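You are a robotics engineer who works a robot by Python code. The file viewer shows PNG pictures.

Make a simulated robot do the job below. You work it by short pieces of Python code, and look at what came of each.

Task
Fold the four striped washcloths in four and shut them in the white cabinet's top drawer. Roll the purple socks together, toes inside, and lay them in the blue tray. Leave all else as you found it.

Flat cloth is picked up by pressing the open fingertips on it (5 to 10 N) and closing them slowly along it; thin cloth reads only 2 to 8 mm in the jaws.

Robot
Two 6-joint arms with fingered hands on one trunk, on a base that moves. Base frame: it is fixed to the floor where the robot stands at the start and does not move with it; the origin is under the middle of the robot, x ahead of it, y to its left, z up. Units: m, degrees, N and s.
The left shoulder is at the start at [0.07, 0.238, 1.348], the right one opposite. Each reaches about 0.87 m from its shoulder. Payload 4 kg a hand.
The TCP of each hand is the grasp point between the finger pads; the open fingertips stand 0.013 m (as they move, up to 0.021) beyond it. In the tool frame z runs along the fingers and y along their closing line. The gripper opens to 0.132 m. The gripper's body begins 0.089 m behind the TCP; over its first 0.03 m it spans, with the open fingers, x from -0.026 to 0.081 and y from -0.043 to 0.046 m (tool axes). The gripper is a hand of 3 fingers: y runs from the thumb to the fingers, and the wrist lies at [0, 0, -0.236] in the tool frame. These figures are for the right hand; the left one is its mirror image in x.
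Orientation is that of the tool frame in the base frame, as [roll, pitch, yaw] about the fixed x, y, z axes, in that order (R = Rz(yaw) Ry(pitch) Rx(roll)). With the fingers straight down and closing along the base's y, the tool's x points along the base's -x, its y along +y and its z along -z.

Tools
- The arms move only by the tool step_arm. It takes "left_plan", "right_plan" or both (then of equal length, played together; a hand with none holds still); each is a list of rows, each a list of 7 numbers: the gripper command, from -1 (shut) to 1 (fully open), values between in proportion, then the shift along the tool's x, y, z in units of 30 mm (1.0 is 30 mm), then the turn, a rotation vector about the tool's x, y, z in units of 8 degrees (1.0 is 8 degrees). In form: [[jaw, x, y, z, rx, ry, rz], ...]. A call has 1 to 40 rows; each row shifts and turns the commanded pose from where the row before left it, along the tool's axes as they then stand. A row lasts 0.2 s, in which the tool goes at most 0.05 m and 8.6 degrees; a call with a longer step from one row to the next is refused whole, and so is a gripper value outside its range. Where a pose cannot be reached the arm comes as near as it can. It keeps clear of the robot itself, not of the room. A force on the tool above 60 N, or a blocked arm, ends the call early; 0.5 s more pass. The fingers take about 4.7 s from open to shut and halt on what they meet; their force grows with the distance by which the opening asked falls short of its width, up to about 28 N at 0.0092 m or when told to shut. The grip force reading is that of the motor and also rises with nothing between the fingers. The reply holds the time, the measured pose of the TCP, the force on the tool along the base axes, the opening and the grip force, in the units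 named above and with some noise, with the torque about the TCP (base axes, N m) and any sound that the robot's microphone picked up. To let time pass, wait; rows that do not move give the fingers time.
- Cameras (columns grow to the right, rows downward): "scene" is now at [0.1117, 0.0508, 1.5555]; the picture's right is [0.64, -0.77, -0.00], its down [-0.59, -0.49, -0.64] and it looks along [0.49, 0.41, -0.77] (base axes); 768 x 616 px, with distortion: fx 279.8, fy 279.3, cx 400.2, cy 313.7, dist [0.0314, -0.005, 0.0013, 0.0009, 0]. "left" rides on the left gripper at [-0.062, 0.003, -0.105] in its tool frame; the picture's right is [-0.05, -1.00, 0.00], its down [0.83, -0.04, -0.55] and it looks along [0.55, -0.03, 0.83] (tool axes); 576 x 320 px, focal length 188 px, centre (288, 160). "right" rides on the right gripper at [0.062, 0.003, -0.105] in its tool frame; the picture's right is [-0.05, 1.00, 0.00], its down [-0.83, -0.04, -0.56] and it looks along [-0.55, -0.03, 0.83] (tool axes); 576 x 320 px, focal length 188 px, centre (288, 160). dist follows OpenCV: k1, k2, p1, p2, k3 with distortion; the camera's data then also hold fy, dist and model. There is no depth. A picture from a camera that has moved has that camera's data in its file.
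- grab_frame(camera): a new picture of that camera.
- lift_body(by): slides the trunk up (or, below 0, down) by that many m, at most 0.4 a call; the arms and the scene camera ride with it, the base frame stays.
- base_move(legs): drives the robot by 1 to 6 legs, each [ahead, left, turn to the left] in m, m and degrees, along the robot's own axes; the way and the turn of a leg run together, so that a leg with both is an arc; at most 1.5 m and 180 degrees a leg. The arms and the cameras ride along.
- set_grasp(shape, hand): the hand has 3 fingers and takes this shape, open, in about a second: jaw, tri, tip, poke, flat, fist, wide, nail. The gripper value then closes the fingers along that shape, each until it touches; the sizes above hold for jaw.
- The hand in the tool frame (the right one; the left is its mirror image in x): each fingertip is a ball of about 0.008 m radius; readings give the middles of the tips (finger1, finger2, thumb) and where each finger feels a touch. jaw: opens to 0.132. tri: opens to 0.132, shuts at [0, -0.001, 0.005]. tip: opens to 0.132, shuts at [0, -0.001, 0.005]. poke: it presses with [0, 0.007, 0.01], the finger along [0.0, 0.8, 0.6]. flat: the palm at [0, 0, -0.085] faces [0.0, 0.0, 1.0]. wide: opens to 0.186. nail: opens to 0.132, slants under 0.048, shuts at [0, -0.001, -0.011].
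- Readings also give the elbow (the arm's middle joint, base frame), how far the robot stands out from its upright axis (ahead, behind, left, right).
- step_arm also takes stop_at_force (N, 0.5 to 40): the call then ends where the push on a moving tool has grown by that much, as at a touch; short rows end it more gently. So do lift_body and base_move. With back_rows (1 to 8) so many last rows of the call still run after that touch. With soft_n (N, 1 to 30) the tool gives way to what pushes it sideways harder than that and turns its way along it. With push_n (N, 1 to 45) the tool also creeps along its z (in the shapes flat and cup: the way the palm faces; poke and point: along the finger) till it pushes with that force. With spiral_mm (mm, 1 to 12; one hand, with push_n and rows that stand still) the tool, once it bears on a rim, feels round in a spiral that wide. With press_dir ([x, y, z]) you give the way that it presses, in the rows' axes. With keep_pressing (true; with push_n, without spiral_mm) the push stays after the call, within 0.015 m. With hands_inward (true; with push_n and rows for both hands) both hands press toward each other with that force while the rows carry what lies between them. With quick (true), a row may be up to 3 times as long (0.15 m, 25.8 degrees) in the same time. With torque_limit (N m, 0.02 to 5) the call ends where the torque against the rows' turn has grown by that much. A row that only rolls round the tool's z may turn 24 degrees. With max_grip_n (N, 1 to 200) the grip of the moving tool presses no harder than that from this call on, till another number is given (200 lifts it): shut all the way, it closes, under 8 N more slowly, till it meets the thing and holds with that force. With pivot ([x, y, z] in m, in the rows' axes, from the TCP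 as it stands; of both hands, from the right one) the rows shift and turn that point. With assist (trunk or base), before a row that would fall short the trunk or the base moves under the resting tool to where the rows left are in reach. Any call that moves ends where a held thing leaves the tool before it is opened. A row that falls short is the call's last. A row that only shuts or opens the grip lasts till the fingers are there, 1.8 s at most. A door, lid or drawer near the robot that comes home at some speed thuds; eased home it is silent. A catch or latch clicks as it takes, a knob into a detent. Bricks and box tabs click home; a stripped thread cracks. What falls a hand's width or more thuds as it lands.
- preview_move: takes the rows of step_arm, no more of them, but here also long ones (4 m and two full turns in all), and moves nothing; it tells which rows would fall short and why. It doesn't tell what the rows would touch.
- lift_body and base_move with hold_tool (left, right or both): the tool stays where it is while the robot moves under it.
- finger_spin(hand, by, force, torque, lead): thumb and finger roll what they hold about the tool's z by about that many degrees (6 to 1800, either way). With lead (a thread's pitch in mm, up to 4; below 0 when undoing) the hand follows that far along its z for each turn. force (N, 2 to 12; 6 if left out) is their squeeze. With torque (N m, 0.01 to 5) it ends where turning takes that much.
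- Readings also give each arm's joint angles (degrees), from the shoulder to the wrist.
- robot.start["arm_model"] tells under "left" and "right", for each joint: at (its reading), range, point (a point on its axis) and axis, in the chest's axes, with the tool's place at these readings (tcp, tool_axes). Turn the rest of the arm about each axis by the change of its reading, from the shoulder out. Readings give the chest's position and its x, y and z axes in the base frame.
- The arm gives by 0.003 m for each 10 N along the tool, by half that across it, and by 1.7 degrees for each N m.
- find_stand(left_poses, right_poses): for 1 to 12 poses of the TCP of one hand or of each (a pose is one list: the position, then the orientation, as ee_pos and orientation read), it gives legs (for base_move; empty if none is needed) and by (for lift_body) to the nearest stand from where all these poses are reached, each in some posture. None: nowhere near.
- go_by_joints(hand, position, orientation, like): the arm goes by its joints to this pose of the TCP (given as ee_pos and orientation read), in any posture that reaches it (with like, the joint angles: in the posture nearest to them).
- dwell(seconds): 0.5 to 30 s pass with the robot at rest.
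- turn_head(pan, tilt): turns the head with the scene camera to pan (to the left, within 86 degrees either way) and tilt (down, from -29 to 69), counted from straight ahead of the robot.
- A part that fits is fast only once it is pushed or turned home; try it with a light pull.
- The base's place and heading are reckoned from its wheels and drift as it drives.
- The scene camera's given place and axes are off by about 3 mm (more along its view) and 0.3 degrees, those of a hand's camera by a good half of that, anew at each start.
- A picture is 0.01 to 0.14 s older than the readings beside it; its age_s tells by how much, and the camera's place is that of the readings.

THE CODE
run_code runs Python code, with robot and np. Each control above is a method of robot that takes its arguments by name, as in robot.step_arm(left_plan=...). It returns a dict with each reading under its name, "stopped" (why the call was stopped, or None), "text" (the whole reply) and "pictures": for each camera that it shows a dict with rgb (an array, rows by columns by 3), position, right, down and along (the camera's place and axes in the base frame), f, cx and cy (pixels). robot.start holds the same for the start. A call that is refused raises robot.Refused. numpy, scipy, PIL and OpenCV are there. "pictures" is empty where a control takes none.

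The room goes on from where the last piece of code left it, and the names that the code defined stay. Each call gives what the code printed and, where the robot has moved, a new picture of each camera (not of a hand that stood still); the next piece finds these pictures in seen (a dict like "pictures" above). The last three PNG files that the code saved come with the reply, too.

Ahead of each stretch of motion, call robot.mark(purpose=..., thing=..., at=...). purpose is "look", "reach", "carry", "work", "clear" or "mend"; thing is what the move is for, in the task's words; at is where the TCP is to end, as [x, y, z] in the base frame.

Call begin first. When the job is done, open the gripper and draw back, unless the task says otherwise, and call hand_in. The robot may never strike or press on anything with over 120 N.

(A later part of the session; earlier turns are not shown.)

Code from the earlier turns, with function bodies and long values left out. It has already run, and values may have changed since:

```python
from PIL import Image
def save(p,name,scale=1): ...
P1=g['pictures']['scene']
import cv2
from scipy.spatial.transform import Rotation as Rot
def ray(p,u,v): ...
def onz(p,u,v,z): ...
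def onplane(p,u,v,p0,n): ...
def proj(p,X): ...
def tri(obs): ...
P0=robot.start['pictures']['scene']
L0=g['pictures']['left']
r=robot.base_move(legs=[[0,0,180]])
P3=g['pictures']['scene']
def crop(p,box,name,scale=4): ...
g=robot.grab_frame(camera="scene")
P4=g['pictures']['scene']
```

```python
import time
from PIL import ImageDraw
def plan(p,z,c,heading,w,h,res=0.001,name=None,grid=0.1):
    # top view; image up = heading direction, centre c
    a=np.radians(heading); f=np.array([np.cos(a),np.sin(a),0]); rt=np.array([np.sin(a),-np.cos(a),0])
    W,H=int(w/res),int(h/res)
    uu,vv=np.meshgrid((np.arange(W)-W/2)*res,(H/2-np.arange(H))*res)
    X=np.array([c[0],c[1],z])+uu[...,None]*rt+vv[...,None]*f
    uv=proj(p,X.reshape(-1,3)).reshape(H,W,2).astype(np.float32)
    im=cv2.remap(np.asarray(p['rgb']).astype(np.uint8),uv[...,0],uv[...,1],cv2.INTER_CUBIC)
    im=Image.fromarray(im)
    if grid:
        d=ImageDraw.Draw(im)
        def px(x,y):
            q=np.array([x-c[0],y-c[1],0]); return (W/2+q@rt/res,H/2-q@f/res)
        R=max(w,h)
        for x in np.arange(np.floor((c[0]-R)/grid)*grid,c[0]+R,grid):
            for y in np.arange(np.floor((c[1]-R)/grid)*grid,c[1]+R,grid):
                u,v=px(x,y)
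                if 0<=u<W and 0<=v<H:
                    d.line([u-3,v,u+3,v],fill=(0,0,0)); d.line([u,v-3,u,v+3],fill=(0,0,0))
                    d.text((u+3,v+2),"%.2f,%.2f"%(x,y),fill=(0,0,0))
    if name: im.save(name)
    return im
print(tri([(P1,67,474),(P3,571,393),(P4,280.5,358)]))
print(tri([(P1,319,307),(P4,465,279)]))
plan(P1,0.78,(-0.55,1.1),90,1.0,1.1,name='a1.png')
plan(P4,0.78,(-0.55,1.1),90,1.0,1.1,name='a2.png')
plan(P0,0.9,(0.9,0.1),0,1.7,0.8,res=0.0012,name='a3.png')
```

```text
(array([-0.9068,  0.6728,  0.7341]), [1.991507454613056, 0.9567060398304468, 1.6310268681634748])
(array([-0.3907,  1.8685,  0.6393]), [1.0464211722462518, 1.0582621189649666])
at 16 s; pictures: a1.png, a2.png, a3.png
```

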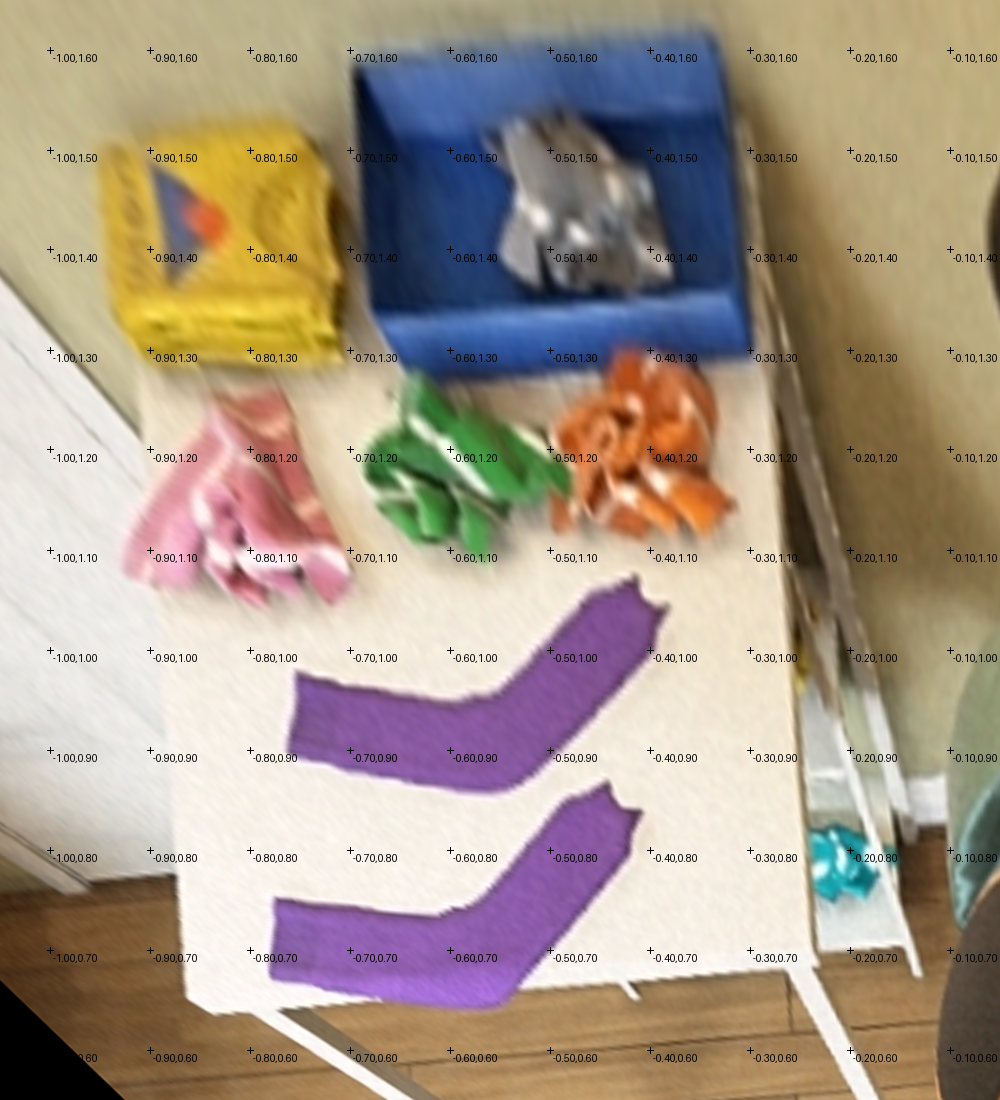

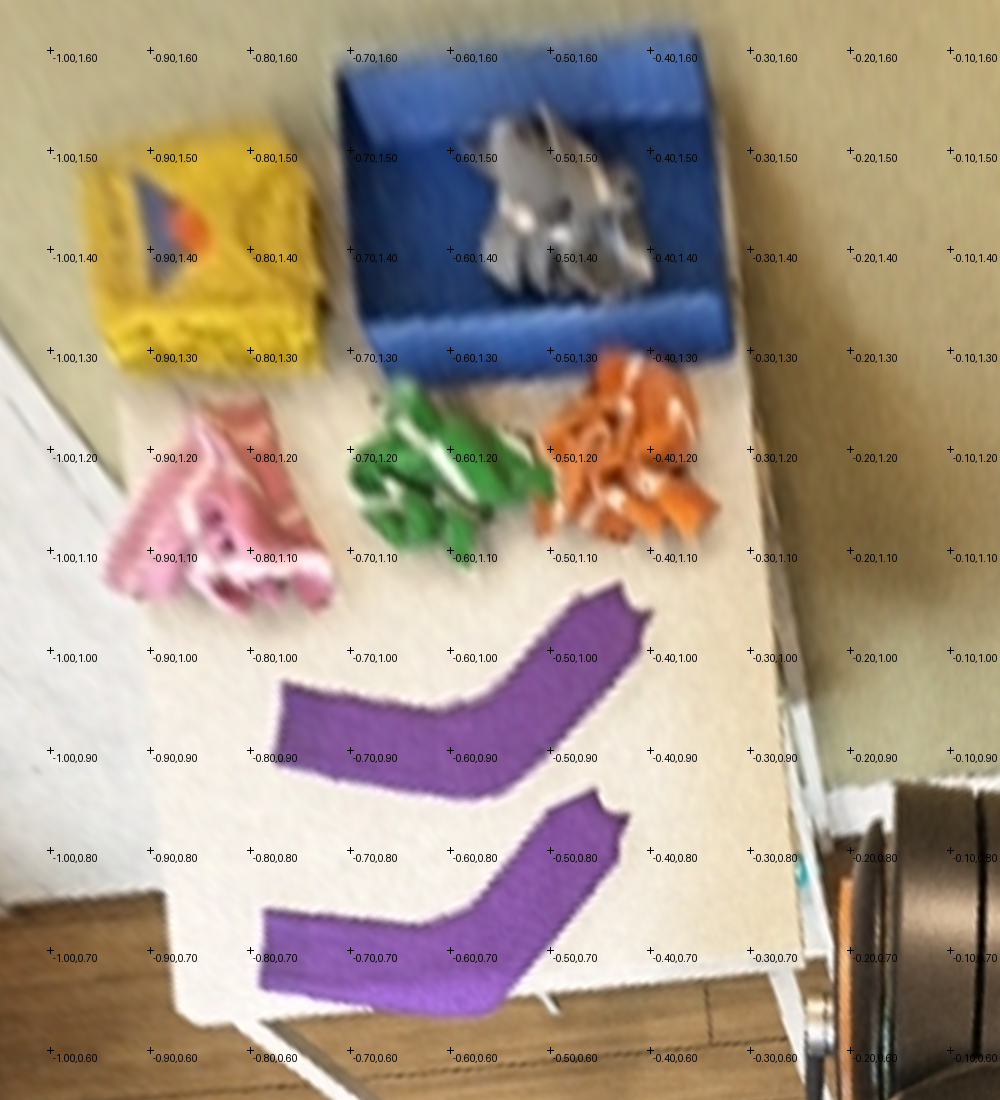

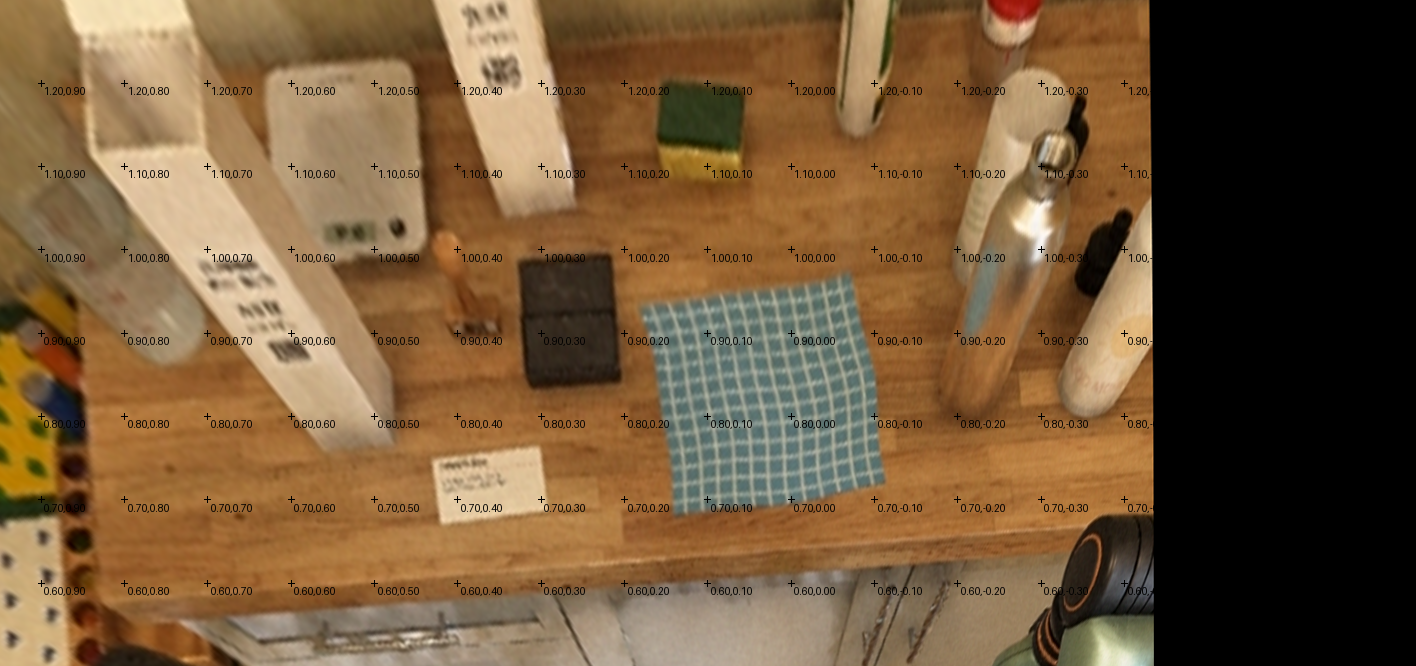

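```python
for uv in [(332,158),(344,86),(347,82)]:
    print(uv,onz(L0,*uv,0.03))
for z in (0.2,0.25,0.3):
    print(z,[onz(L0,*uv,z)[:2] for uv in [(352,100),(372,88),(436,92),(451,105),(340,160),(355,180),(362,158),(385,156)]])
AM=robot.start['arm_model']
def fk(side,q,pts=False):
    m=AM[side]; R=np.eye(3); t=np.zeros(3); P=[]
    for i in range(7):
        p=np.array(m['point'][i]); P.append(R@p+t)
        ax=np.array(m['axis'][i],float)
        if np.linalg.norm(ax)<0.5: continue
        ax/=np.linalg.norm(ax)
        Ri=Rot.from_rotvec(ax*np.radians(q[i]-m['at'][i])).as_matrix()
        t=t+R@(p-Ri@p); R=R@Ri
    T=np.array(m['tool_axes']).T
    if pts: return R@np.array(m['tcp'])+t,R@T,np.array(P)
    return R@np.array(m['tcp'])+t,R@T
for s in ('left','right'):
    print(s,fk(s,[0,0,0,0,0,0,0],True))
    print(s,fk(s,[0,0,0,90,0,0,0]))
```

```text
(332, 158) [-0.2236  0.1854  0.03  ]
(344, 86) [0.1995 0.2039 0.03  ]
(347, 82) [0.2186 0.1934 0.03  ]
0.2 [array([0.1801, 0.2081]), array([0.2325, 0.1383]), array([ 0.2309, -0.1307]), array([ 0.1815, -0.2216]), array([-0.125 ,  0.1957]), array([-0.2523,  0.0854]), array([-0.1069,  0.0863]), array([-0.0889, -0.0267])]
0.25 [array([0.1937, 0.2258]), array([0.2428, 0.1603]), array([ 0.2413, -0.0919]), array([ 0.195 , -0.1771]), array([-0.0924,  0.2141]), array([-0.2118,  0.1107]), array([-0.0755,  0.1115]), array([-0.0585,  0.0056])]
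0.3 [array([0.2072, 0.2434]), array([0.2531, 0.1823]), array([ 0.2517, -0.0531]), array([ 0.2085, -0.1327]), array([-0.0598,  0.2326]), array([-0.1713,  0.136 ]), array([-0.044 ,  0.1368]), array([-0.0282,  0.0379])]
left (array([ 0.0691,  0.237 , -0.8716]), array([[-0.0001,  1.    ,  0.0017],
       [ 1.    ,  0.0001,  0.0011],
       [ 0.0011,  0.0017, -1.    ]]), array([[ 0.0678,  0.1663,  0.0007],
       [ 0.0678,  0.2361,  0.0008],
       [ 0.0679,  0.2362, -0.0954],
       [ 0.0982,  0.2364, -0.3197],
       [ 0.0684,  0.2366, -0.4207],
       [ 0.0688,  0.2367, -0.6352],
       [ 0.0688,  0.2368, -0.6902]]))
left (array([ 0.6501,  0.2365, -0.3488]), array([[-0.0002, -0.0017,  1.    ],
       [ 1.    , -0.0011,  0.0002],
       [ 0.0011,  1.    ,  0.0017]]))
right (array([ 0.0692, -0.2382, -0.8721]), array([[ 0.    ,  1.    ,  0.0018],
       [ 1.    , -0.    ,  0.0011],
       [ 0.0011,  0.0018, -1.    ]]), array([[ 0.0678, -0.1694,  0.0004],
       [ 0.0678, -0.2392,  0.0003],
       [ 0.0679, -0.2391, -0.0959],
       [ 0.0982, -0.2388, -0.3202],
       [ 0.0685, -0.2387, -0.4212],
       [ 0.0688, -0.2385, -0.6357],
       [ 0.0689, -0.2384, -0.6907]]))
right (array([ 0.6501, -0.2388, -0.3492]), array([[ 0.    , -0.0018,  1.    ],
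       [ 1.    , -0.0012, -0.    ],
       [ 0.0012,  1.    ,  0.0018]]))
at 16 s; pictures: none, as the robot has not moved
```

```python
S=r
def upd(r):
    global S
    S=r; return r
def leg_to(x,y,h,cur=None):
    x0,y0,h0=cur if cur is not None else S['robot x, y, heading']
    th=np.radians((h-h0+180)%360-180); a=np.radians(h0)
    d=np.array([[np.cos(a),np.sin(a)],[-np.sin(a),np.cos(a)]])@np.array([x-x0,y-y0])
    if abs(th)>1e-4:
        V=np.array([[np.sin(th),-(1-np.cos(th))],[1-np.cos(th),np.sin(th)]])/th
        d=np.linalg.solve(V,d)
    return [float(d[0]),float(d[1]),float(np.degrees(th))]
lg=leg_to(-0.535,0.385,94.3); print(lg)
robot.mark(purpose="reach",thing="striped washcloths on the white table",at=[-0.33,0.83,0.9])
robot.turn_head(pan=0,tilt=50)
r=upd(robot.base_move(legs=[lg])); print(r['text'])
g=robot.grab_frame(camera="scene"); P5=g['pictures']['scene']; crop(P5,(230,130,570,480),'a1.png',3.5)
```

```text
[0.7195267695797631, 0.09657445432485261, -84.80000000000001]
time_s: 22.2
left_ee_pos: [-1.0474, 0.6827, 0.8979]
left_orientation: [-179.9, -0.1, -85.7]
left_contact_force: [-0.1, -0.3, 0.5]
left_torque: [0.04, 0.0, 0.0]
left_width: 0.1319
left_finger_force: 0.2
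left_shape: jaw
left_fingertips: [[-0.0124, 0.0738, 0.0047], [0.0128, 0.0732, 0.0046], [-0.0004, -0.0755, 0.0037]]
left_joint angles: [-35.7, 85.9, 0.0, 108.3, 73.6, -57.6, 111.8]
left_elbow: [-1.098, 0.423, 1.312]
right_ee_pos: [-0.3324, 0.8332, 0.9023]
right_orientation: [-179.9, -0.1, -85.7]
right_contact_force: [0.0, 0.2, 0.0]
right_torque: [-0.03, 0.01, 0.0]
right_width: 0.1319
right_finger_force: 0.1
right_shape: jaw
right_fingertips: [[0.0117, 0.0736, 0.0054], [-0.0121, 0.0741, 0.0047], [0.0006, -0.0755, 0.0033]]
right_joint angles: [6.0, -0.1, 0.0, 109.1, -0.2, -115.2, -90.1]
right_elbow: [-0.31, 0.534, 1.033]
trunk travel left (down, up): [-0.794, 0.146]
robot x, y, heading: [-0.535, 0.3848, 94.4]
stands out: [0.47, 0.26, 0.62, 0.32]
chest position: [-0.5378, 0.3859, 1.3477]
chest axes: [[-0.0742, 0.9972, -0.0018], [-0.9972, -0.0742, -0.001], [-0.0012, 0.0017, 1.0]]
head pan, tilt: [0.0, 49.9]
cut short: leg 1
at 22 s; pictures: scene, right, left, a1.png
```

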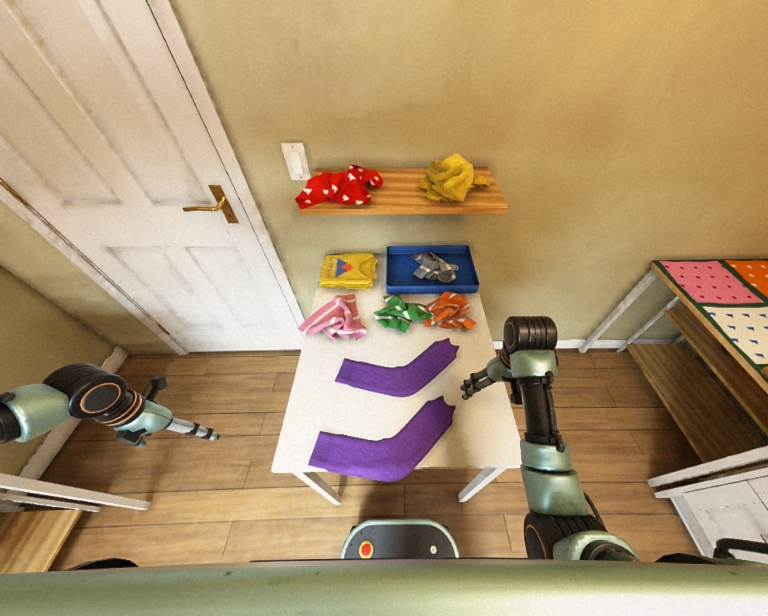

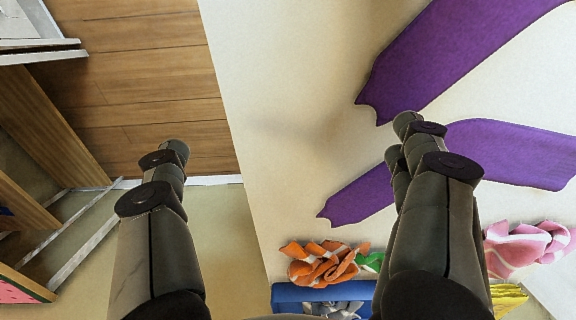

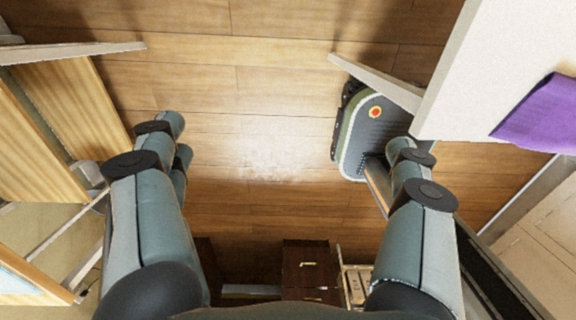

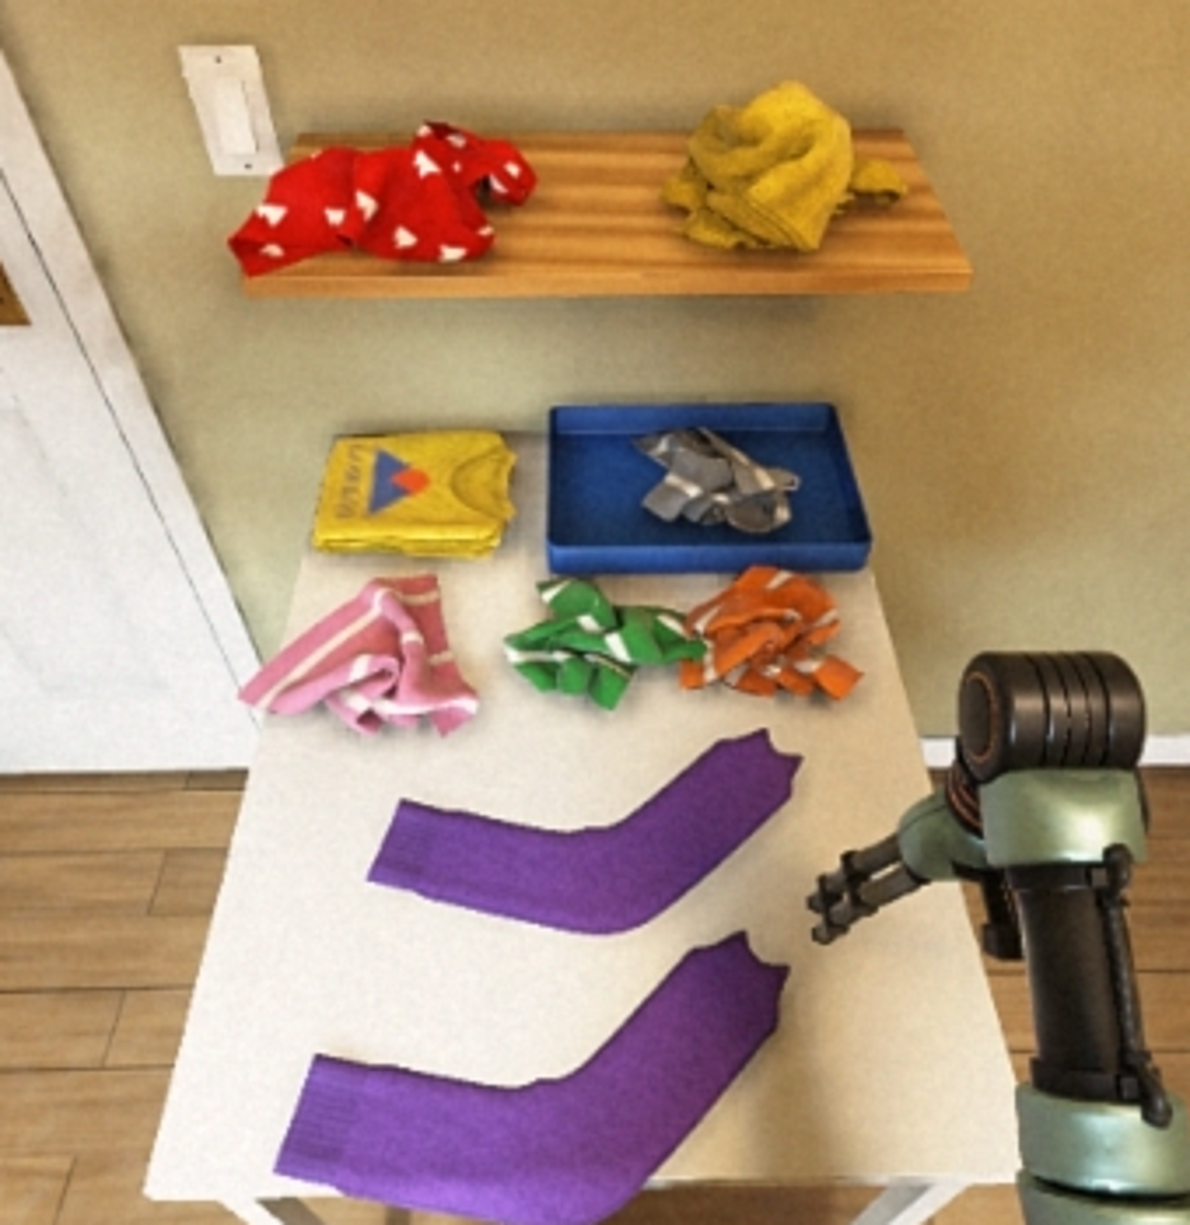

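```python
R5=seen['right']; L5=seen['left']
crop(R5,(288,0,576,320),'a2.png',4); crop(L5,(288,0,576,320),'a3.png',3)
def c2p(box,scale,u,v): return (box[0]+(u+.5)/scale-.5, box[1]+(v+.5)/scale-.5)
b=(230,130,570,480)
print(tri([(P5,*c2p(b,3.5,789,967)),(R5,354.5,103.5)]))
print(tri([(P5,*c2p(b,3.5,745,930)),(R5,377,126)]))
print(tri([(P5,*c2p(b,3.5,802,757)),(R5,316,216.5)]))
print(tri([(P5,*c2p(b,3.5,367,879)),(R5,561,191)]))
print(tri([(P5,*c2p(b,3.5,275,1170)),(L5,489,135)]))
print(tri([(P5,*c2p(b,3.5,314,1054)),(L5,553,73)]))
plan(P5,0.78,(-0.58,1.1),94.4,0.9,1.0,name='a1.png')
```

```text
(array([-0.4147,  0.8377,  0.7769]), [0.5956285461994912, 1.3551146010988555])
(array([-0.4495,  0.8652,  0.7798]), [0.5866401479876518, 1.3054717279260315])
(array([-0.3902,  1.0396,  0.7822]), [0.8194918920831521, 1.528959111208256])
(array([-0.7687,  0.9282,  0.7767]), [12.870664629612353, 26.601672489297158])
(array([-0.7841,  0.6655,  0.7815]), [2.1697358870774948, 4.429898364513934])
(array([-0.7766,  0.7423,  0.7877]), [1.6934337479696355, 6.05549589927516])
at 22 s; pictures: a2.png, a3.png, a1.png
```

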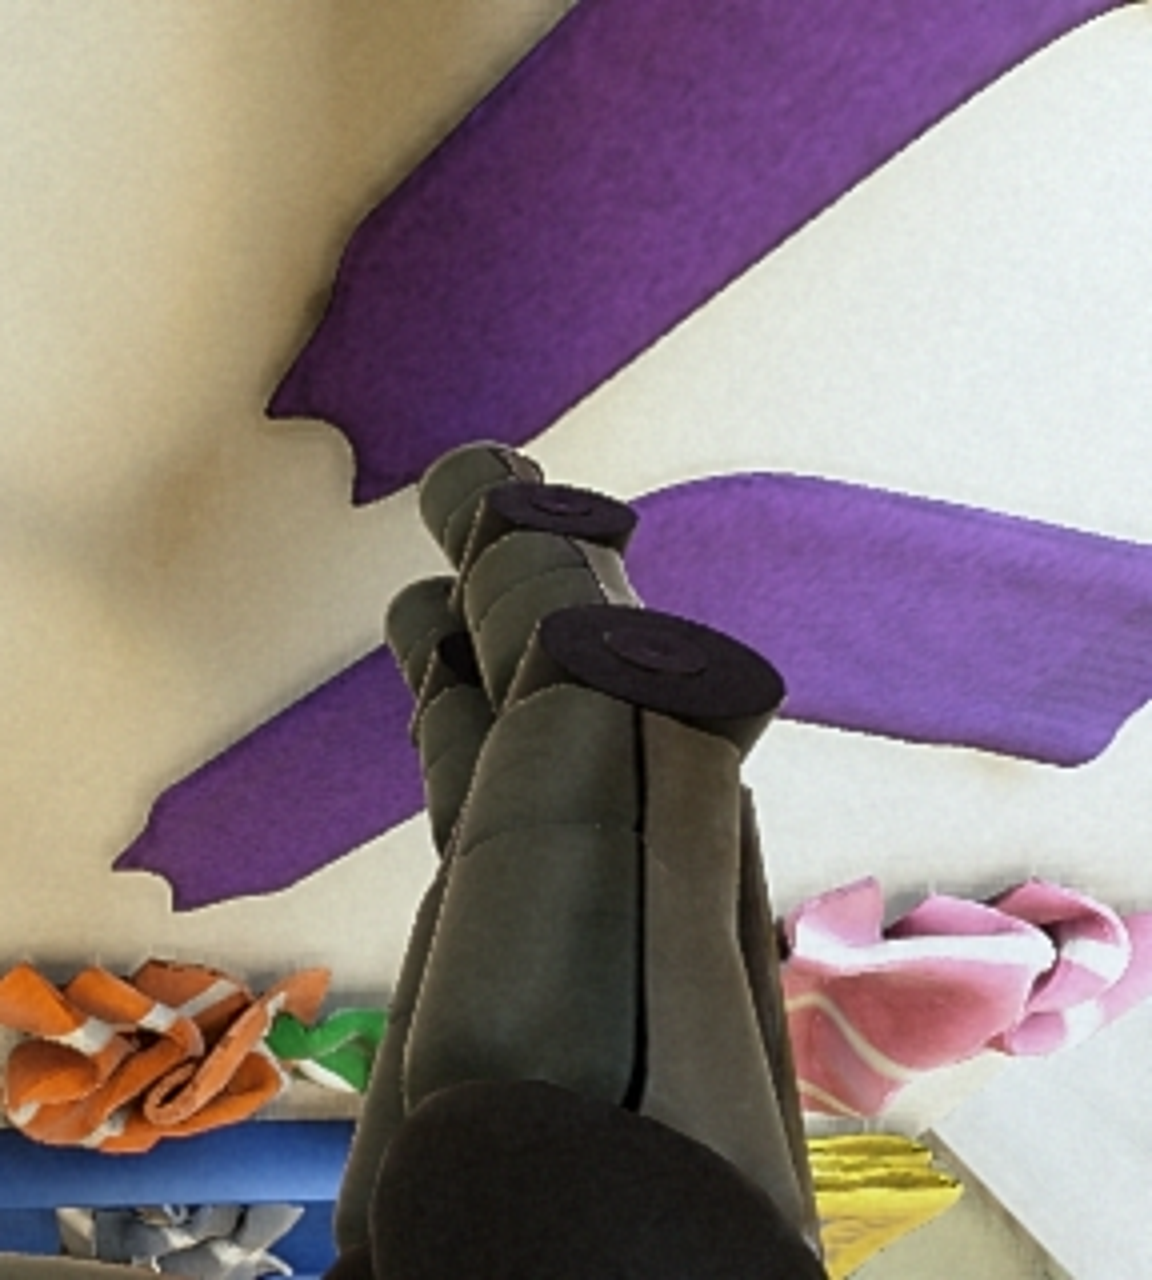

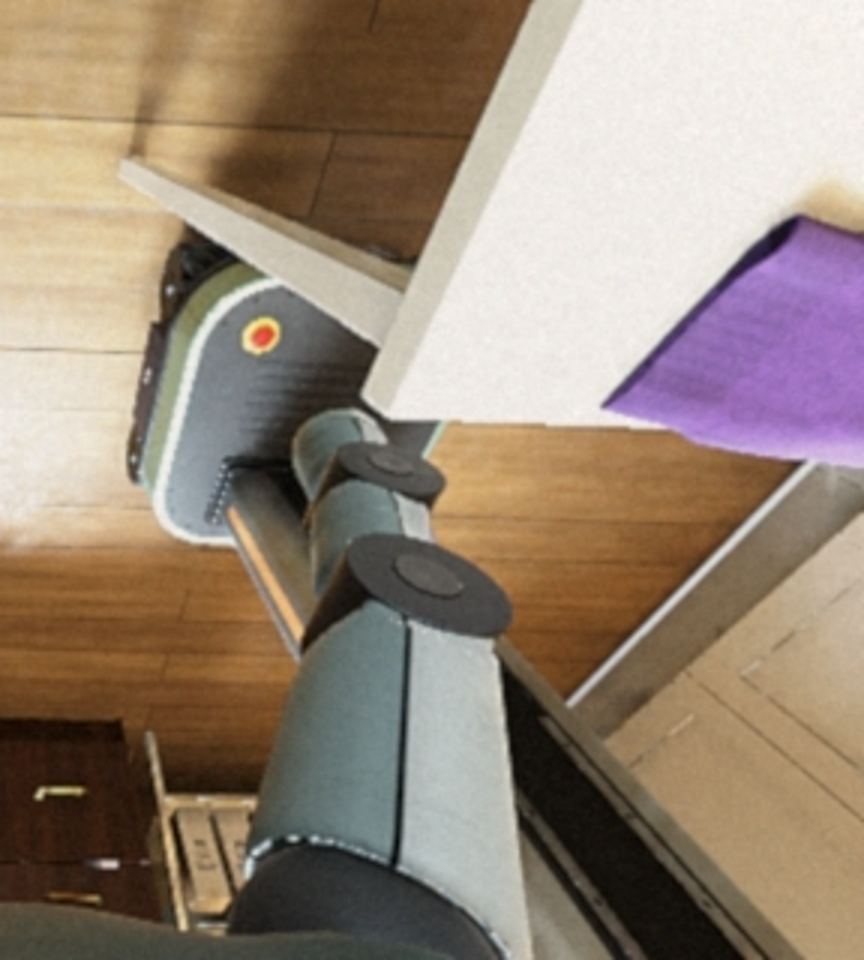

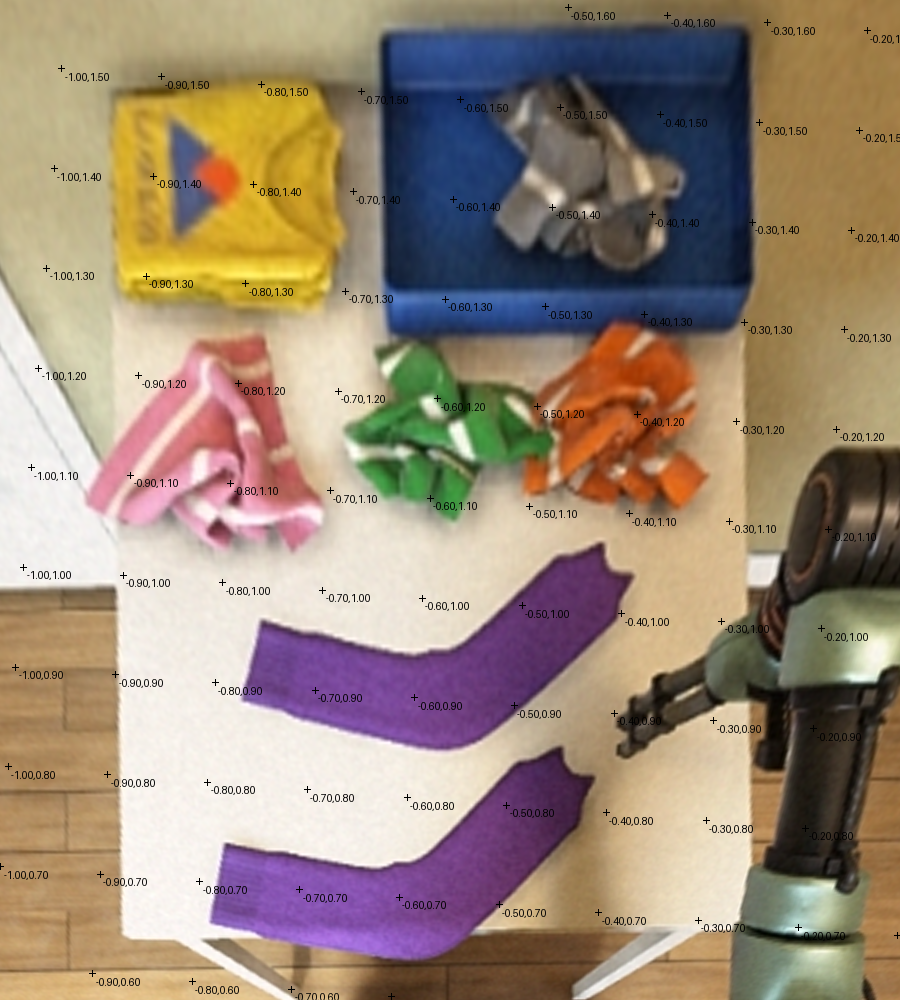

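```python
def axes0(side):
    m=AM[side]; R=np.eye(3); out=[]
    for i in range(7):
        ax=np.array(m['axis'][i],float)
        if np.linalg.norm(ax)<0.5: out.append(ax); continue
        ax/=np.linalg.norm(ax); out.append(R@ax)
        R=R@Rot.from_rotvec(ax*np.radians(-m['at'][i])).as_matrix()
    return np.round(out,2)
print(axes0('left'),axes0('right'))
AX0={s:np.round(axes0(s)) for s in ('left','right')}
def rx(a): c,s=np.cos(a),np.sin(a); return np.array([[1,0,0],[0,c,-s],[0,s,c]])
def ry(a): c,s=np.cos(a),np.sin(a); return np.array([[c,0,s],[0,1,0],[-s,0,c]])
def rz(a): c,s=np.cos(a),np.sin(a); return np.array([[c,-s,0],[s,c,0],[0,0,1]])
T0=np.array([[0,1,0],[1,0,0],[0,0,-1.]])
UA=np.array([0.0304,0,-0.3205]); FA=np.array([-0.0295,0,-0.3155])
LIM=np.array(AM['left']['range'])
def ikc(side,p,R,flip=False):
    "p,R in chest frame -> q (deg), margin, elbow"
    sg=1 if side=='left' else -1
    sh=np.array([0.0678,0.2361 if sg>0 else -0.2392,0.0005])
    w=p-0.236*R[:,2]-sh
    a,b=np.linalg.norm(UA),np.linalg.norm(FA); d=np.linalg.norm(w)
    c=(d*d-a*a-b*b)/(2*a*b)
    if c>1: return None,-(d-a-b)*1000-10,None
    e=np.arccos(max(c,-1))+np.arctan2(UA[0],-UA[2])-np.arctan2(FA[0],-FA[2])
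    v=UA+ry(-e)@FA
    s=w[1]/(-v[2])
    if abs(s)>1: return None,-50,None
    r_=np.arcsin(s); v2=rx(r_)@v
    pt=np.arctan2(w[0],-w[2])-np.arctan2(v2[0],-v2[2])
    Rf=ry(-pt)@rx(r_)@ry(-e)
    M=Rf.T@R@T0.T
    A,B,C=Rot.from_matrix(M).as_euler('ZYZ')
    if flip: A,B,C=A+np.pi,-B,C+np.pi
    wrap=lambda x:(x+np.pi)%(2*np.pi)-np.pi
    ax=AX0[side]
    q=np.degrees([wrap(pt),r_*sg,0,e,wrap(A)*ax[4][2],B*ax[5][1],wrap(C)*ax[6][2]])
    mg=np.minimum(q-LIM[:,0],LIM[:,1]-q); mg[2]=99; mg[3]=min(mg[3],q[3]-20)
    return q,mg.min(),sh+ry(-pt)@rx(r_)@UA
def pose(side,r=None):
    r=r or S
    return np.array(r[side+'_ee_pos'],float),Rot.from_euler('xyz',r[side+'_orientation'],degrees=True).as_matrix()
def chest(r=None):
    r=r or S
    return np.array(r['chest position'],float),np.array(r['chest axes'],float).T
print(chest())
for s in ('left','right'):
    p,R=pose(s); c,C=chest()
    print(s,S[s+'_joint angles'],ikc(s,C.T@(p-c),C.T@R)[0],ikc(s,C.T@(p-c),C.T@R,True)[0])
    print(s,ikc(s,C@(p-c),C@R)[0])
```

```text
[[ 0. -1. -0.]
 [ 1.  0.  0.]
 [ 0.  0.  0.]
 [ 0. -1. -0.]
 [-0. -0.  1.]
 [ 0. -1. -0.]
 [-0. -0.  1.]] [[ 0. -1. -0.]
 [-1. -0. -0.]
 [ 0.  0.  0.]
 [-0. -1. -0.]
 [ 0.  0. -1.]
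 [-0. -1. -0.]
 [ 0.  0. -1.]]
(array([-0.5378,  0.3859,  1.3477]), array([[-0.0742, -0.9972, -0.0012],
       [ 0.9972, -0.0742,  0.0017],
       [-0.0018, -0.001 ,  1.    ]]))
left [-35.7, 85.9, 0.0, 108.3, 73.6, -57.6, 111.8] [-33.1826  82.6331   0.     107.6848  72.1168 -60.7187 110.2268] [ -33.1826   82.6331    0.      107.6848 -107.8832   60.7187  -69.7732]
left None
right [6.0, -0.1, 0.0, 109.1, -0.2, -115.2, -90.1] [   6.2544   -0.4179    0.      108.609    -0.5027 -114.86    -90.2105] [  6.2544  -0.4179   0.     108.609  179.4973 114.86    89.7895]
right None
at 22 s; pictures: none, as the robot has not moved
```

```python
def ori(side,yaw=0,fwd=0,inw=0):
    """robot/table frame. yaw: direction of tool y (thumb->fingers), 0=ahead, +=left. fwd: fingers lean ahead; inw: fingers lean to the middle"""
    sg=1 if side=='left' else -1
    return ry(-np.radians(fwd))@rx(-sg*np.radians(inw))@rz(np.radians(yaw))@T0
def wsmap(side,z,ch,yaw,fwd,inw):
    print('z',z,'chest',ch,'fwd',fwd,'inw',inw)
    ys=np.arange(-0.1,0.41,0.05); print('      '+' '.join('%5.2f'%y for y in ys))
    for x in np.arange(0.75,0.19,-0.05):
        print('%5.2f '%x+' '.join('%5d'%max(-99,ikc(side,np.array([x,y,z-ch]),ori(side,yaw,fwd,inw))[1]) for y in ys))
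wsmap('left',0.79,1.348,0,0,0)
wsmap('left',0.79,1.348,0,0,20)
wsmap('left',0.79,1.42,0,0,0)
wsmap('left',1.08,1.42,0,45,20)
wsmap('left',1.08,1.42,0,20,60)
```

```text
z 0.79 chest 1.348 fwd 0 inw 0
      -0.10 -0.05  0.00  0.05  0.10  0.15  0.20  0.25  0.30  0.35  0.40
 0.75   -99   -99   -99   -99   -99   -99   -99   -99   -99   -99   -99
 0.70   -99   -99   -99   -99   -93   -86   -81   -81   -83   -89   -99
 0.65   -99   -95   -77   -62   -50   -42   -37   -36   -39   -46   -56
 0.60   -78   -56   -36   -20     0    11    16    16    14     6   -14
 0.55   -41   -18     0     3     8    13    18    24    29    30    29
 0.50    -9    -7    -4     0     5    11    18    23    24    26    28
 0.45   -14   -12    -8    -3     2     9    17    21    21    23    26
 0.40   -20   -17   -13    -8     0     7    16    19    21    23    27
 0.35   -27   -24   -20   -13    -5     4    15    20    21    25    30
 0.30   -35   -32   -27   -20   -10     1    13    21    24    29    35
 0.25   -44   -42   -36   -27   -15    -2    12    24    25    27    31
 0.20   -61   -58   -48   -35   -21    -6    10    19    20    22    19
z 0.79 chest 1.348 fwd 0 inw 20
      -0.10 -0.05  0.00  0.05  0.10  0.15  0.20  0.25  0.30  0.35  0.40
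 0.75   -99   -99   -99   -99   -99   -99   -99   -99   -99   -99   -99
 0.70   -99   -99   -99   -95   -89   -87   -88   -93   -99   -99   -99
 0.65   -90   -74   -61   -51   -46   -43   -45   -50   -59   -71   -86
 0.60   -50   -33   -19    -5     7    10     8     0   -17   -30   -46
 0.55   -12     2     6    11    16    22    27    30    27    19     0
 0.50    -4     0     4     9    15    22    26    26    27    28    29
 0.45    -8    -4     1     7    14    22    23    24    26    27    29
 0.40   -13    -8    -2     4    13    22    23    25    27    30    31
 0.35   -19   -14    -6     1    11    21    24    27    31    34    37
 0.30   -26   -20   -11    -1     9    21    26    31    36    41    42
 0.25   -34   -27   -17    -5     7    21    27    29    32    31    29
 0.20   -43   -34   -23    -9     5    21    22    24    22    19    15
z 0.79 chest 1.42 fwd 0 inw 0
      -0.10 -0.05  0.00  0.05  0.10  0.15  0.20  0.25  0.30  0.35  0.40
 0.75   -99   -99   -99   -99   -99   -99   -99   -99   -99   -99   -99
 0.70   -99   -99   -99   -99   -99   -99   -99   -99   -99   -99   -99
 0.65   -99   -99   -99   -98   -87   -79   -75   -74   -77   -83   -93
 0.60   -99   -92   -74   -59   -47   -39   -34   -33   -36   -43   -53
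 0.55   -79   -56   -37   -21    -2    10    15    16    13     5   -15
 0.50   -46   -22     0     4     8    13    18    24    30    32    26
 0.45   -15    -6    -3     1     6    12    18    24    31    36    39
 0.40   -12   -10    -6    -1     3    10    17    25    32    35    38
 0.35   -17   -14   -10    -5     1     8    16    25    33    36    39
 0.30   -21   -18   -14    -8    -1     6    16    25    35    38    42
 0.25   -25   -23   -18   -12    -4     4    15    25    36    38    37
 0.20   -30   -27   -22   -15    -7     3    14    26    29    29    28
z 1.08 chest 1.42 fwd 45 inw 20
      -0.10 -0.05  0.00  0.05  0.10  0.15  0.20  0.25  0.30  0.35  0.40
 0.75    -3     0     4    10    16    22    28    34    40    36    26
 0.70    -8    -4     1     7    14    22    29    36    43    49    46
 0.65   -15   -10    -3     4    12    21    31    40    48    51    52
 0.60   -24   -18   -10     0    10    21    33    37    40    45    51
 0.55   -38   -30   -19    -7     6    21    25    27    30    35    41
 0.50   -50   -54   -34   -16     1    15    16    18    22    27   -50
 0.45   -50   -50   -50   -32    -5     7     8    10   -50   -50   -50
 0.40   -50   -50   -50   -50   -16     0     0     3   -50   -50   -50
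 0.35   -50   -50   -50   -50   -33    -6    -5   -50   -50   -50   -50
 0.30   -50   -50   -50   -50   -50   -10    -9   -50   -50   -50   -50
 0.25   -50   -50   -50   -50   -50   -13   -50   -50   -50   -50   -50
 0.20   -50   -50   -50   -50   -50   -18   -50   -50   -50   -50   -50
z 1.08 chest 1.42 fwd 20 inw 60
      -0.10 -0.05  0.00  0.05  0.10  0.15  0.20  0.25  0.30  0.35  0.40
 0.75   -65   -57   -53   -53   -56   -63   -73   -86   -99   -99   -99
 0.70   -19   -11     2     3    -5   -16   -27   -42   -60   -81   -99
 0.65     9    14    19    25    28    26    24    12   -17   -40   -65
 0.60     6    12    18    25    26    25    23    21    18    10   -27
 0.55     3    10    17    25    26    26    25    24    21    16    11
 0.50    -1     7    16    25    27    29    30    29    26    22    16
 0.45    -6     3    15    25    29    33    36    37    35    30    23
 0.40   -14    -1    13    24    25    28    32    38    37    31    31
 0.35   -25    -7    10    16    17    20    24    19   -50   -50   -50
 0.30   -43   -16     7     9    10    13   -50   -50   -50   -50   -50
 0.25   -50   -28     3     3     4   -50   -50   -50   -50   -50   -50
 0.20   -50   -45     0    -1     0   -50   -50   -50   -50   -50   -50
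at 22 s; pictures: none, as the robot has not moved
```

```python
ZT=0.778
def planpx(c,heading,w,h,u,v,res=0.001):
    a=np.radians(heading); f=np.array([np.cos(a),np.sin(a)]); rt=np.array([np.sin(a),-np.cos(a)])
    return np.array(c)+(u*res-w/2)*rt+(h/2-v*res)*f
TO=np.r_[planpx((-0.58,1.1),94.4,0.9,1.0,438,932),ZT]; TH=95.3
def TR(): return rz(np.radians(TH))
def t2b(p): return TO+TR()@np.array(p,float)
def b2t(p): return (np.array(p,float)-TO)@TR()
def tpose(side,r=None):
    p,R=pose(side,r); return b2t(p),TR().T@R
def robt():
    x,y,h=S['robot x, y, heading']; p=b2t([x,y,ZT]); return np.array([p[0],p[1],(h-TH+180)%360-180])
def ont(p,u,v,h=0): return b2t(onz(p,u,v,TO[2]+h))
def tplan(p,a0,a1,l0,l1,name=None,h=0.003,res=0.0006,grid=0.05,marks=()):
    "plan view in the table frame: up=ahead, left=left"
    W,H=int((l1-l0)/res),int((a1-a0)/res)
    ll,aa=np.meshgrid(l1-np.arange(W)*res,a1-np.arange(H)*res)
    X=TO+np.stack([aa,ll,np.full_like(aa,h)],-1).reshape(-1,3)@TR().T
    uv=proj(p,X).reshape(H,W,2).astype(np.float32)
    uv[(((X-p['position'])@p['along'])<0.01).reshape(H,W)]=-100
    im=Image.fromarray(cv2.remap(np.asarray(p['rgb']).astype(np.uint8),uv[...,0],uv[...,1],cv2.INTER_CUBIC))
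    d=ImageDraw.Draw(im)
    if grid:
        As=np.arange(np.ceil(a0/grid-1e-6),np.floor(a1/grid+1e-6)+1)*grid; Ls=np.arange(np.ceil(l0/grid-1e-6),np.floor(l1/grid+1e-6)+1)*grid
        for a in As:
            v=(a1-a)/res; d.text((2,v-12),"a%.2f"%a,fill=(0,0,200),font_size=13)
            for l in Ls:
                u=(l1-l)/res; d.line([u-3,v,u+3,v],fill=(0,0,0)); d.line([u,v-3,u,v+3],fill=(0,0,0))
        for l in Ls: d.text(((l1-l)/res-14,H-16),"%.2f"%l,fill=(0,0,200),font_size=13)
    for m in marks:
        u,v=(l1-m[1])/res,(a1-m[0])/res; d.ellipse([u-4,v-4,u+4,v+4],outline=(0,255,255),width=2)
    if name: im.save(name)
    return im
def avg(cam,n=4):
    ps=[robot.grab_frame(camera=cam)['pictures'][cam] for _ in range(n)]
    p=dict(ps[-1]); p['rgb']=np.mean([np.asarray(q['rgb'],float) for q in ps],0).round().astype(np.uint8); return p
print(TO,robt())
print('legs',b2t(onz(P5,340,503,0)),b2t(onz(P5,459,500,0)))
print('shelf front',[ont(P5,300,213,h) for h in (0.3,0.35,0.4)],[ont(P5,315,167,h) for h in (0.3,0.35,0.4)])
print('wall',b2t(onz(P5,250,352,0)),b2t(onz(P5,570,350,0)))
t=time.time(); P6=avg('scene'); print(time.time()-t)
tplan(P6,-0.06,0.66,-0.36,0.36,'a1.png')
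```

```text
[-0.5588  0.6684  0.778 ] [-0.2845  0.0025 -0.9   ]
legs [ 0.0217  0.2745 -0.778 ] [ 0.0231 -0.2726 -0.778 ]
shelf front [array([0.6689, 0.3046, 0.3   ]), array([0.5827, 0.2731, 0.35  ]), array([0.4964, 0.2415, 0.4   ])] [array([1.0054, 0.3153, 0.3   ]), array([0.8839, 0.2827, 0.35  ]), array([0.7625, 0.25  , 0.4   ])]
wall [ 0.8451  0.9532 -0.778 ] [ 0.8236 -1.1172 -0.778 ]
3.0899620056152344
at 22 s; pictures: a1.png
```

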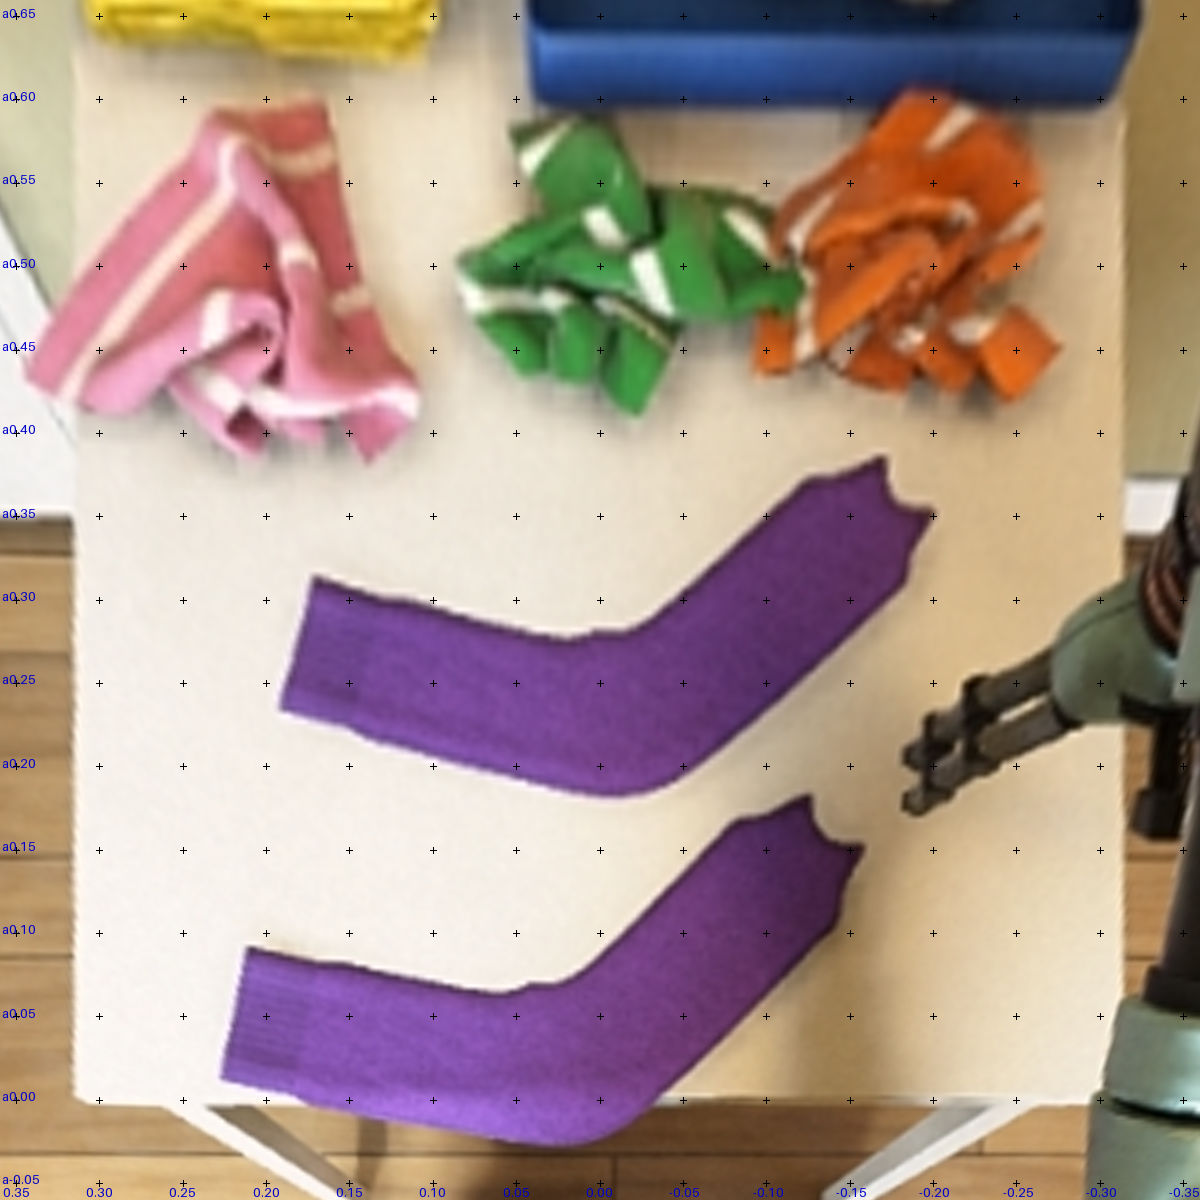

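```python
from scipy.interpolate import PchipInterpolator
from scipy.spatial.transform import Slerp
JAW={'left':0.132,'right':0.132}
def jv(w): return float(np.clip(w/0.132*2-1,-1,1))
def ang(A,B): return np.degrees(np.linalg.norm(Rot.from_matrix(A.T@B).as_rotvec()))
def mkpath(way,v=0.04,w=7.5,start=None,ease=True,nmin=2):
    """way: {side:[(p,R,jaw),...]} in the table frame (None keeps). returns {side:[(p,R,jaw)]} one per row"""
    K={}
    for s,ws in way.items():
        p,R=tpose(s) if not start or s not in start else start[s][:2]
        j=JAW[s]; L=[(p,R,j)]
        for q in ws:
            q=list(q)+[None]*(3-len(q))
            p=np.array(q[0],float) if q[0] is not None else p; R=q[1] if q[1] is not None else R; j=q[2] if q[2] is not None else j
            L.append((p,R,j))
        K[s]=L
    n=len(next(iter(K.values())))
    vs=np.broadcast_to(v,(n-1,))
    seg=[max(max(np.linalg.norm(L[i+1][0]-L[i][0])/vs[i],ang(L[i][1],L[i+1][1])/w,abs(L[i+1][2]-L[i][2])/0.0065,0.3) for L in K.values()) for i in range(n-1)]
    kn=np.r_[0,np.cumsum(seg)]
    N=max(nmin,int(np.ceil(kn[-1]+(2 if ease else 0))))
    while True:
        if ease and N>3:
            sp=np.minimum(np.minimum(np.arange(1,N+1),np.arange(N,0,-1))/2.5,1.0)
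        else: sp=np.ones(N)
        u=np.minimum(np.cumsum(sp)/sp.sum()*kn[-1],kn[-1])
        out={}; ok=True
        for s,L in K.items():
            Ps=np.array([x[0] for x in L])
            P=PchipInterpolator(kn,Ps)(u) if n>2 else Ps[0]+np.outer(u/kn[-1],Ps[1]-Ps[0])
            Rs=Slerp(kn,Rot.from_matrix([x[1] for x in L]))(u).as_matrix()
            J=np.interp(u,kn,[x[2] for x in L])
            out[s]=[L[0]]+list(zip(P,Rs,J))
            o=out[s]
            if max(np.linalg.norm(o[i+1][0]-o[i][0]) for i in range(N))>0.049 or max(ang(o[i][1],o[i+1][1]) for i in range(N))>8.4: ok=False
        if ok: return out
        N+=1
def torows(o):
    rows=[]
    for (p0,R0,_),(p1,R1,j) in zip(o[:-1],o[1:]):
        rows.append([jv(j)]+list(map(float,R0.T@(p1-p0)/0.03))+list(map(float,np.degrees(Rot.from_matrix(R0.T@R1).as_rotvec())/8)))
    return rows
def tik(side,p,R,rb=None,ch=None,flip=False):
    rb=robt() if rb is None else rb; ch=S['chest position'][2] if ch is None else ch
    C=rz(np.radians(rb[2])); c=np.array([rb[0],rb[1],ch-ZT])
    q,m,e=ikc(side,C.T@(np.array(p,float)-c),C.T@R,flip)
    return q,m,(None if e is None else c+C@e)
def chk(path,rb=None,ch=None,quiet=False):
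    ok=True
    for s,o in path.items():
        res=[tik(s,p,R,rb,ch) for p,R,_ in o]
        ms=[x[1] for x in res]; i=int(np.argmin(ms[1:]))+1
        qs=np.array([x[0] for x in res if x[0] is not None])
        jump=np.abs(np.diff(qs,axis=0)).max() if len(qs)>1 else 0
        if not quiet: print(s,'rows',len(o)-1,'min margin %.1f at row %d'%(ms[i],i),None if res[i][0] is None else np.round(res[i][0]),'end q',None if res[-1][0] is None else np.round(res[-1][0]),'max joint step %.0f'%jump,'min elbow h %.2f'%min(x[2][2] for x in res if x[2] is not None))
        ok&=ms[i]>-0.5 and jump<40
    return ok
def stat(r=None,sides=('left','right')):
    r=r or S
    for s in sides:
        p,R=tpose(s,r); tips=np.array(r[s+'_fingertips'])
        print(s,'p',p,'F',np.round(TR().T@np.array(r[s+'_contact_force']),1),'w',r[s+'_width'],'grip',r[s+'_finger_force'],'tip h',np.round((tips@R.T+p)[:,2]-0.008,4))
    ex=[l for l in r['text'].split('\n') if not any(l.startswith(k) for k in ('time_s','left_ee','left_ori','left_contact','left_torque','left_width','left_finger_f','left_shape','left_fingertips','left_joint','left_elbow','right_ee','right_ori','right_contact','right_torque','right_width','right_finger_f','right_shape','right_fingertips','right_joint','right_elbow','trunk travel','robot x','stands out','chest','head pan'))]
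    print('t',r['time_s'],'chest %.3f'%r['chest position'][2],'stopped',r['stopped'],ex)
def play(path,force=False,verbose=True,**kw):
    if not chk(path,quiet=not verbose) and not force:
        chk(path); raise RuntimeError('path not feasible')
    rows={s:torows(o) for s,o in path.items()}; n=len(next(iter(rows.values())))
    for i in range(0,n,40):
        r=upd(robot.step_arm(**{s+'_plan':rr[i:i+40] for s,rr in rows.items()},**kw))
        if r['stopped']: break
    for s,o in path.items():
        JAW[s]=o[-1][2]
        p,R=tpose(s)
        if verbose: print(s,'err mm',np.round((p-o[-1][0])*1000,1),'deg %.1f'%ang(R,o[-1][1]))
    if verbose: stat(r,tuple(path))
    return r
def go(v=0.04,w=7.5,ease=True,nmin=2,dry=False,force=False,verbose=True,left=None,right=None,**kw):
    way={s:x for s,x in (('left',left),('right',right)) if x is not None}
    path=mkpath(way,v,w,ease=ease,nmin=nmin)
    if dry: chk(path); return path
    return play(path,force=force,verbose=verbose,**kw)
def mark(purpose,thing,p): robot.mark(purpose=purpose,thing=thing,at=[float(x) for x in t2b(p)])
def drive(a,l,h=0,**kw):
    b=t2b([a,l,0]); r=upd(robot.base_move(legs=[leg_to(b[0],b[1],TH+h)],**kw)); print('robot at',robt(),r['stopped']); return r
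rb=np.array([-0.18,0.01,0])
for s,p,R in [('left',(0.26,0.13,0.015),ori('left',-14)),('right',(0.312,-0.13,0.015),ori('right',42)),('left',(0.042,0.17,0.025),ori('left',-10)),('right',(0.108,-0.088,0.025),ori('right',46,0,12))]:
    print(s,tik(s,p,R,rb)[:2])
print(tpose('left'),tpose('right'))
```

```text
left (array([  4.894 , -18.3617,   0.    ,  86.6193, -18.3006, -91.6847, -12.9351]), np.float64(4.6382803654590035))
right (array([ 14.8616, -13.3714,   0.    ,  75.3276, -12.9168, -90.5695, -38.6417]), np.float64(9.628644704608154))
left (array([-37.198 , -26.4349,   0.    , 123.5044, -20.9031, -83.6619, -24.3149]), np.float64(-3.434852862967091))
right (array([-24.2353, -25.147 ,   0.    , 114.4417, -11.0006, -90.2923, -56.2925]), np.float64(-2.1469751948299702))
(array([0.0594, 0.4852, 0.1199]), array([[-0.9998,  0.0174, -0.0018],
       [ 0.0175,  0.9998, -0.0017],
       [ 0.0017, -0.0017, -1.    ]])) (array([ 0.1432, -0.2407,  0.1243]), array([[-0.9998,  0.0174, -0.0018],
       [ 0.0175,  0.9998, -0.0017],
       [ 0.0017, -0.0017, -1.    ]]))
at 22 s; pictures: none, as the robot has not moved
```

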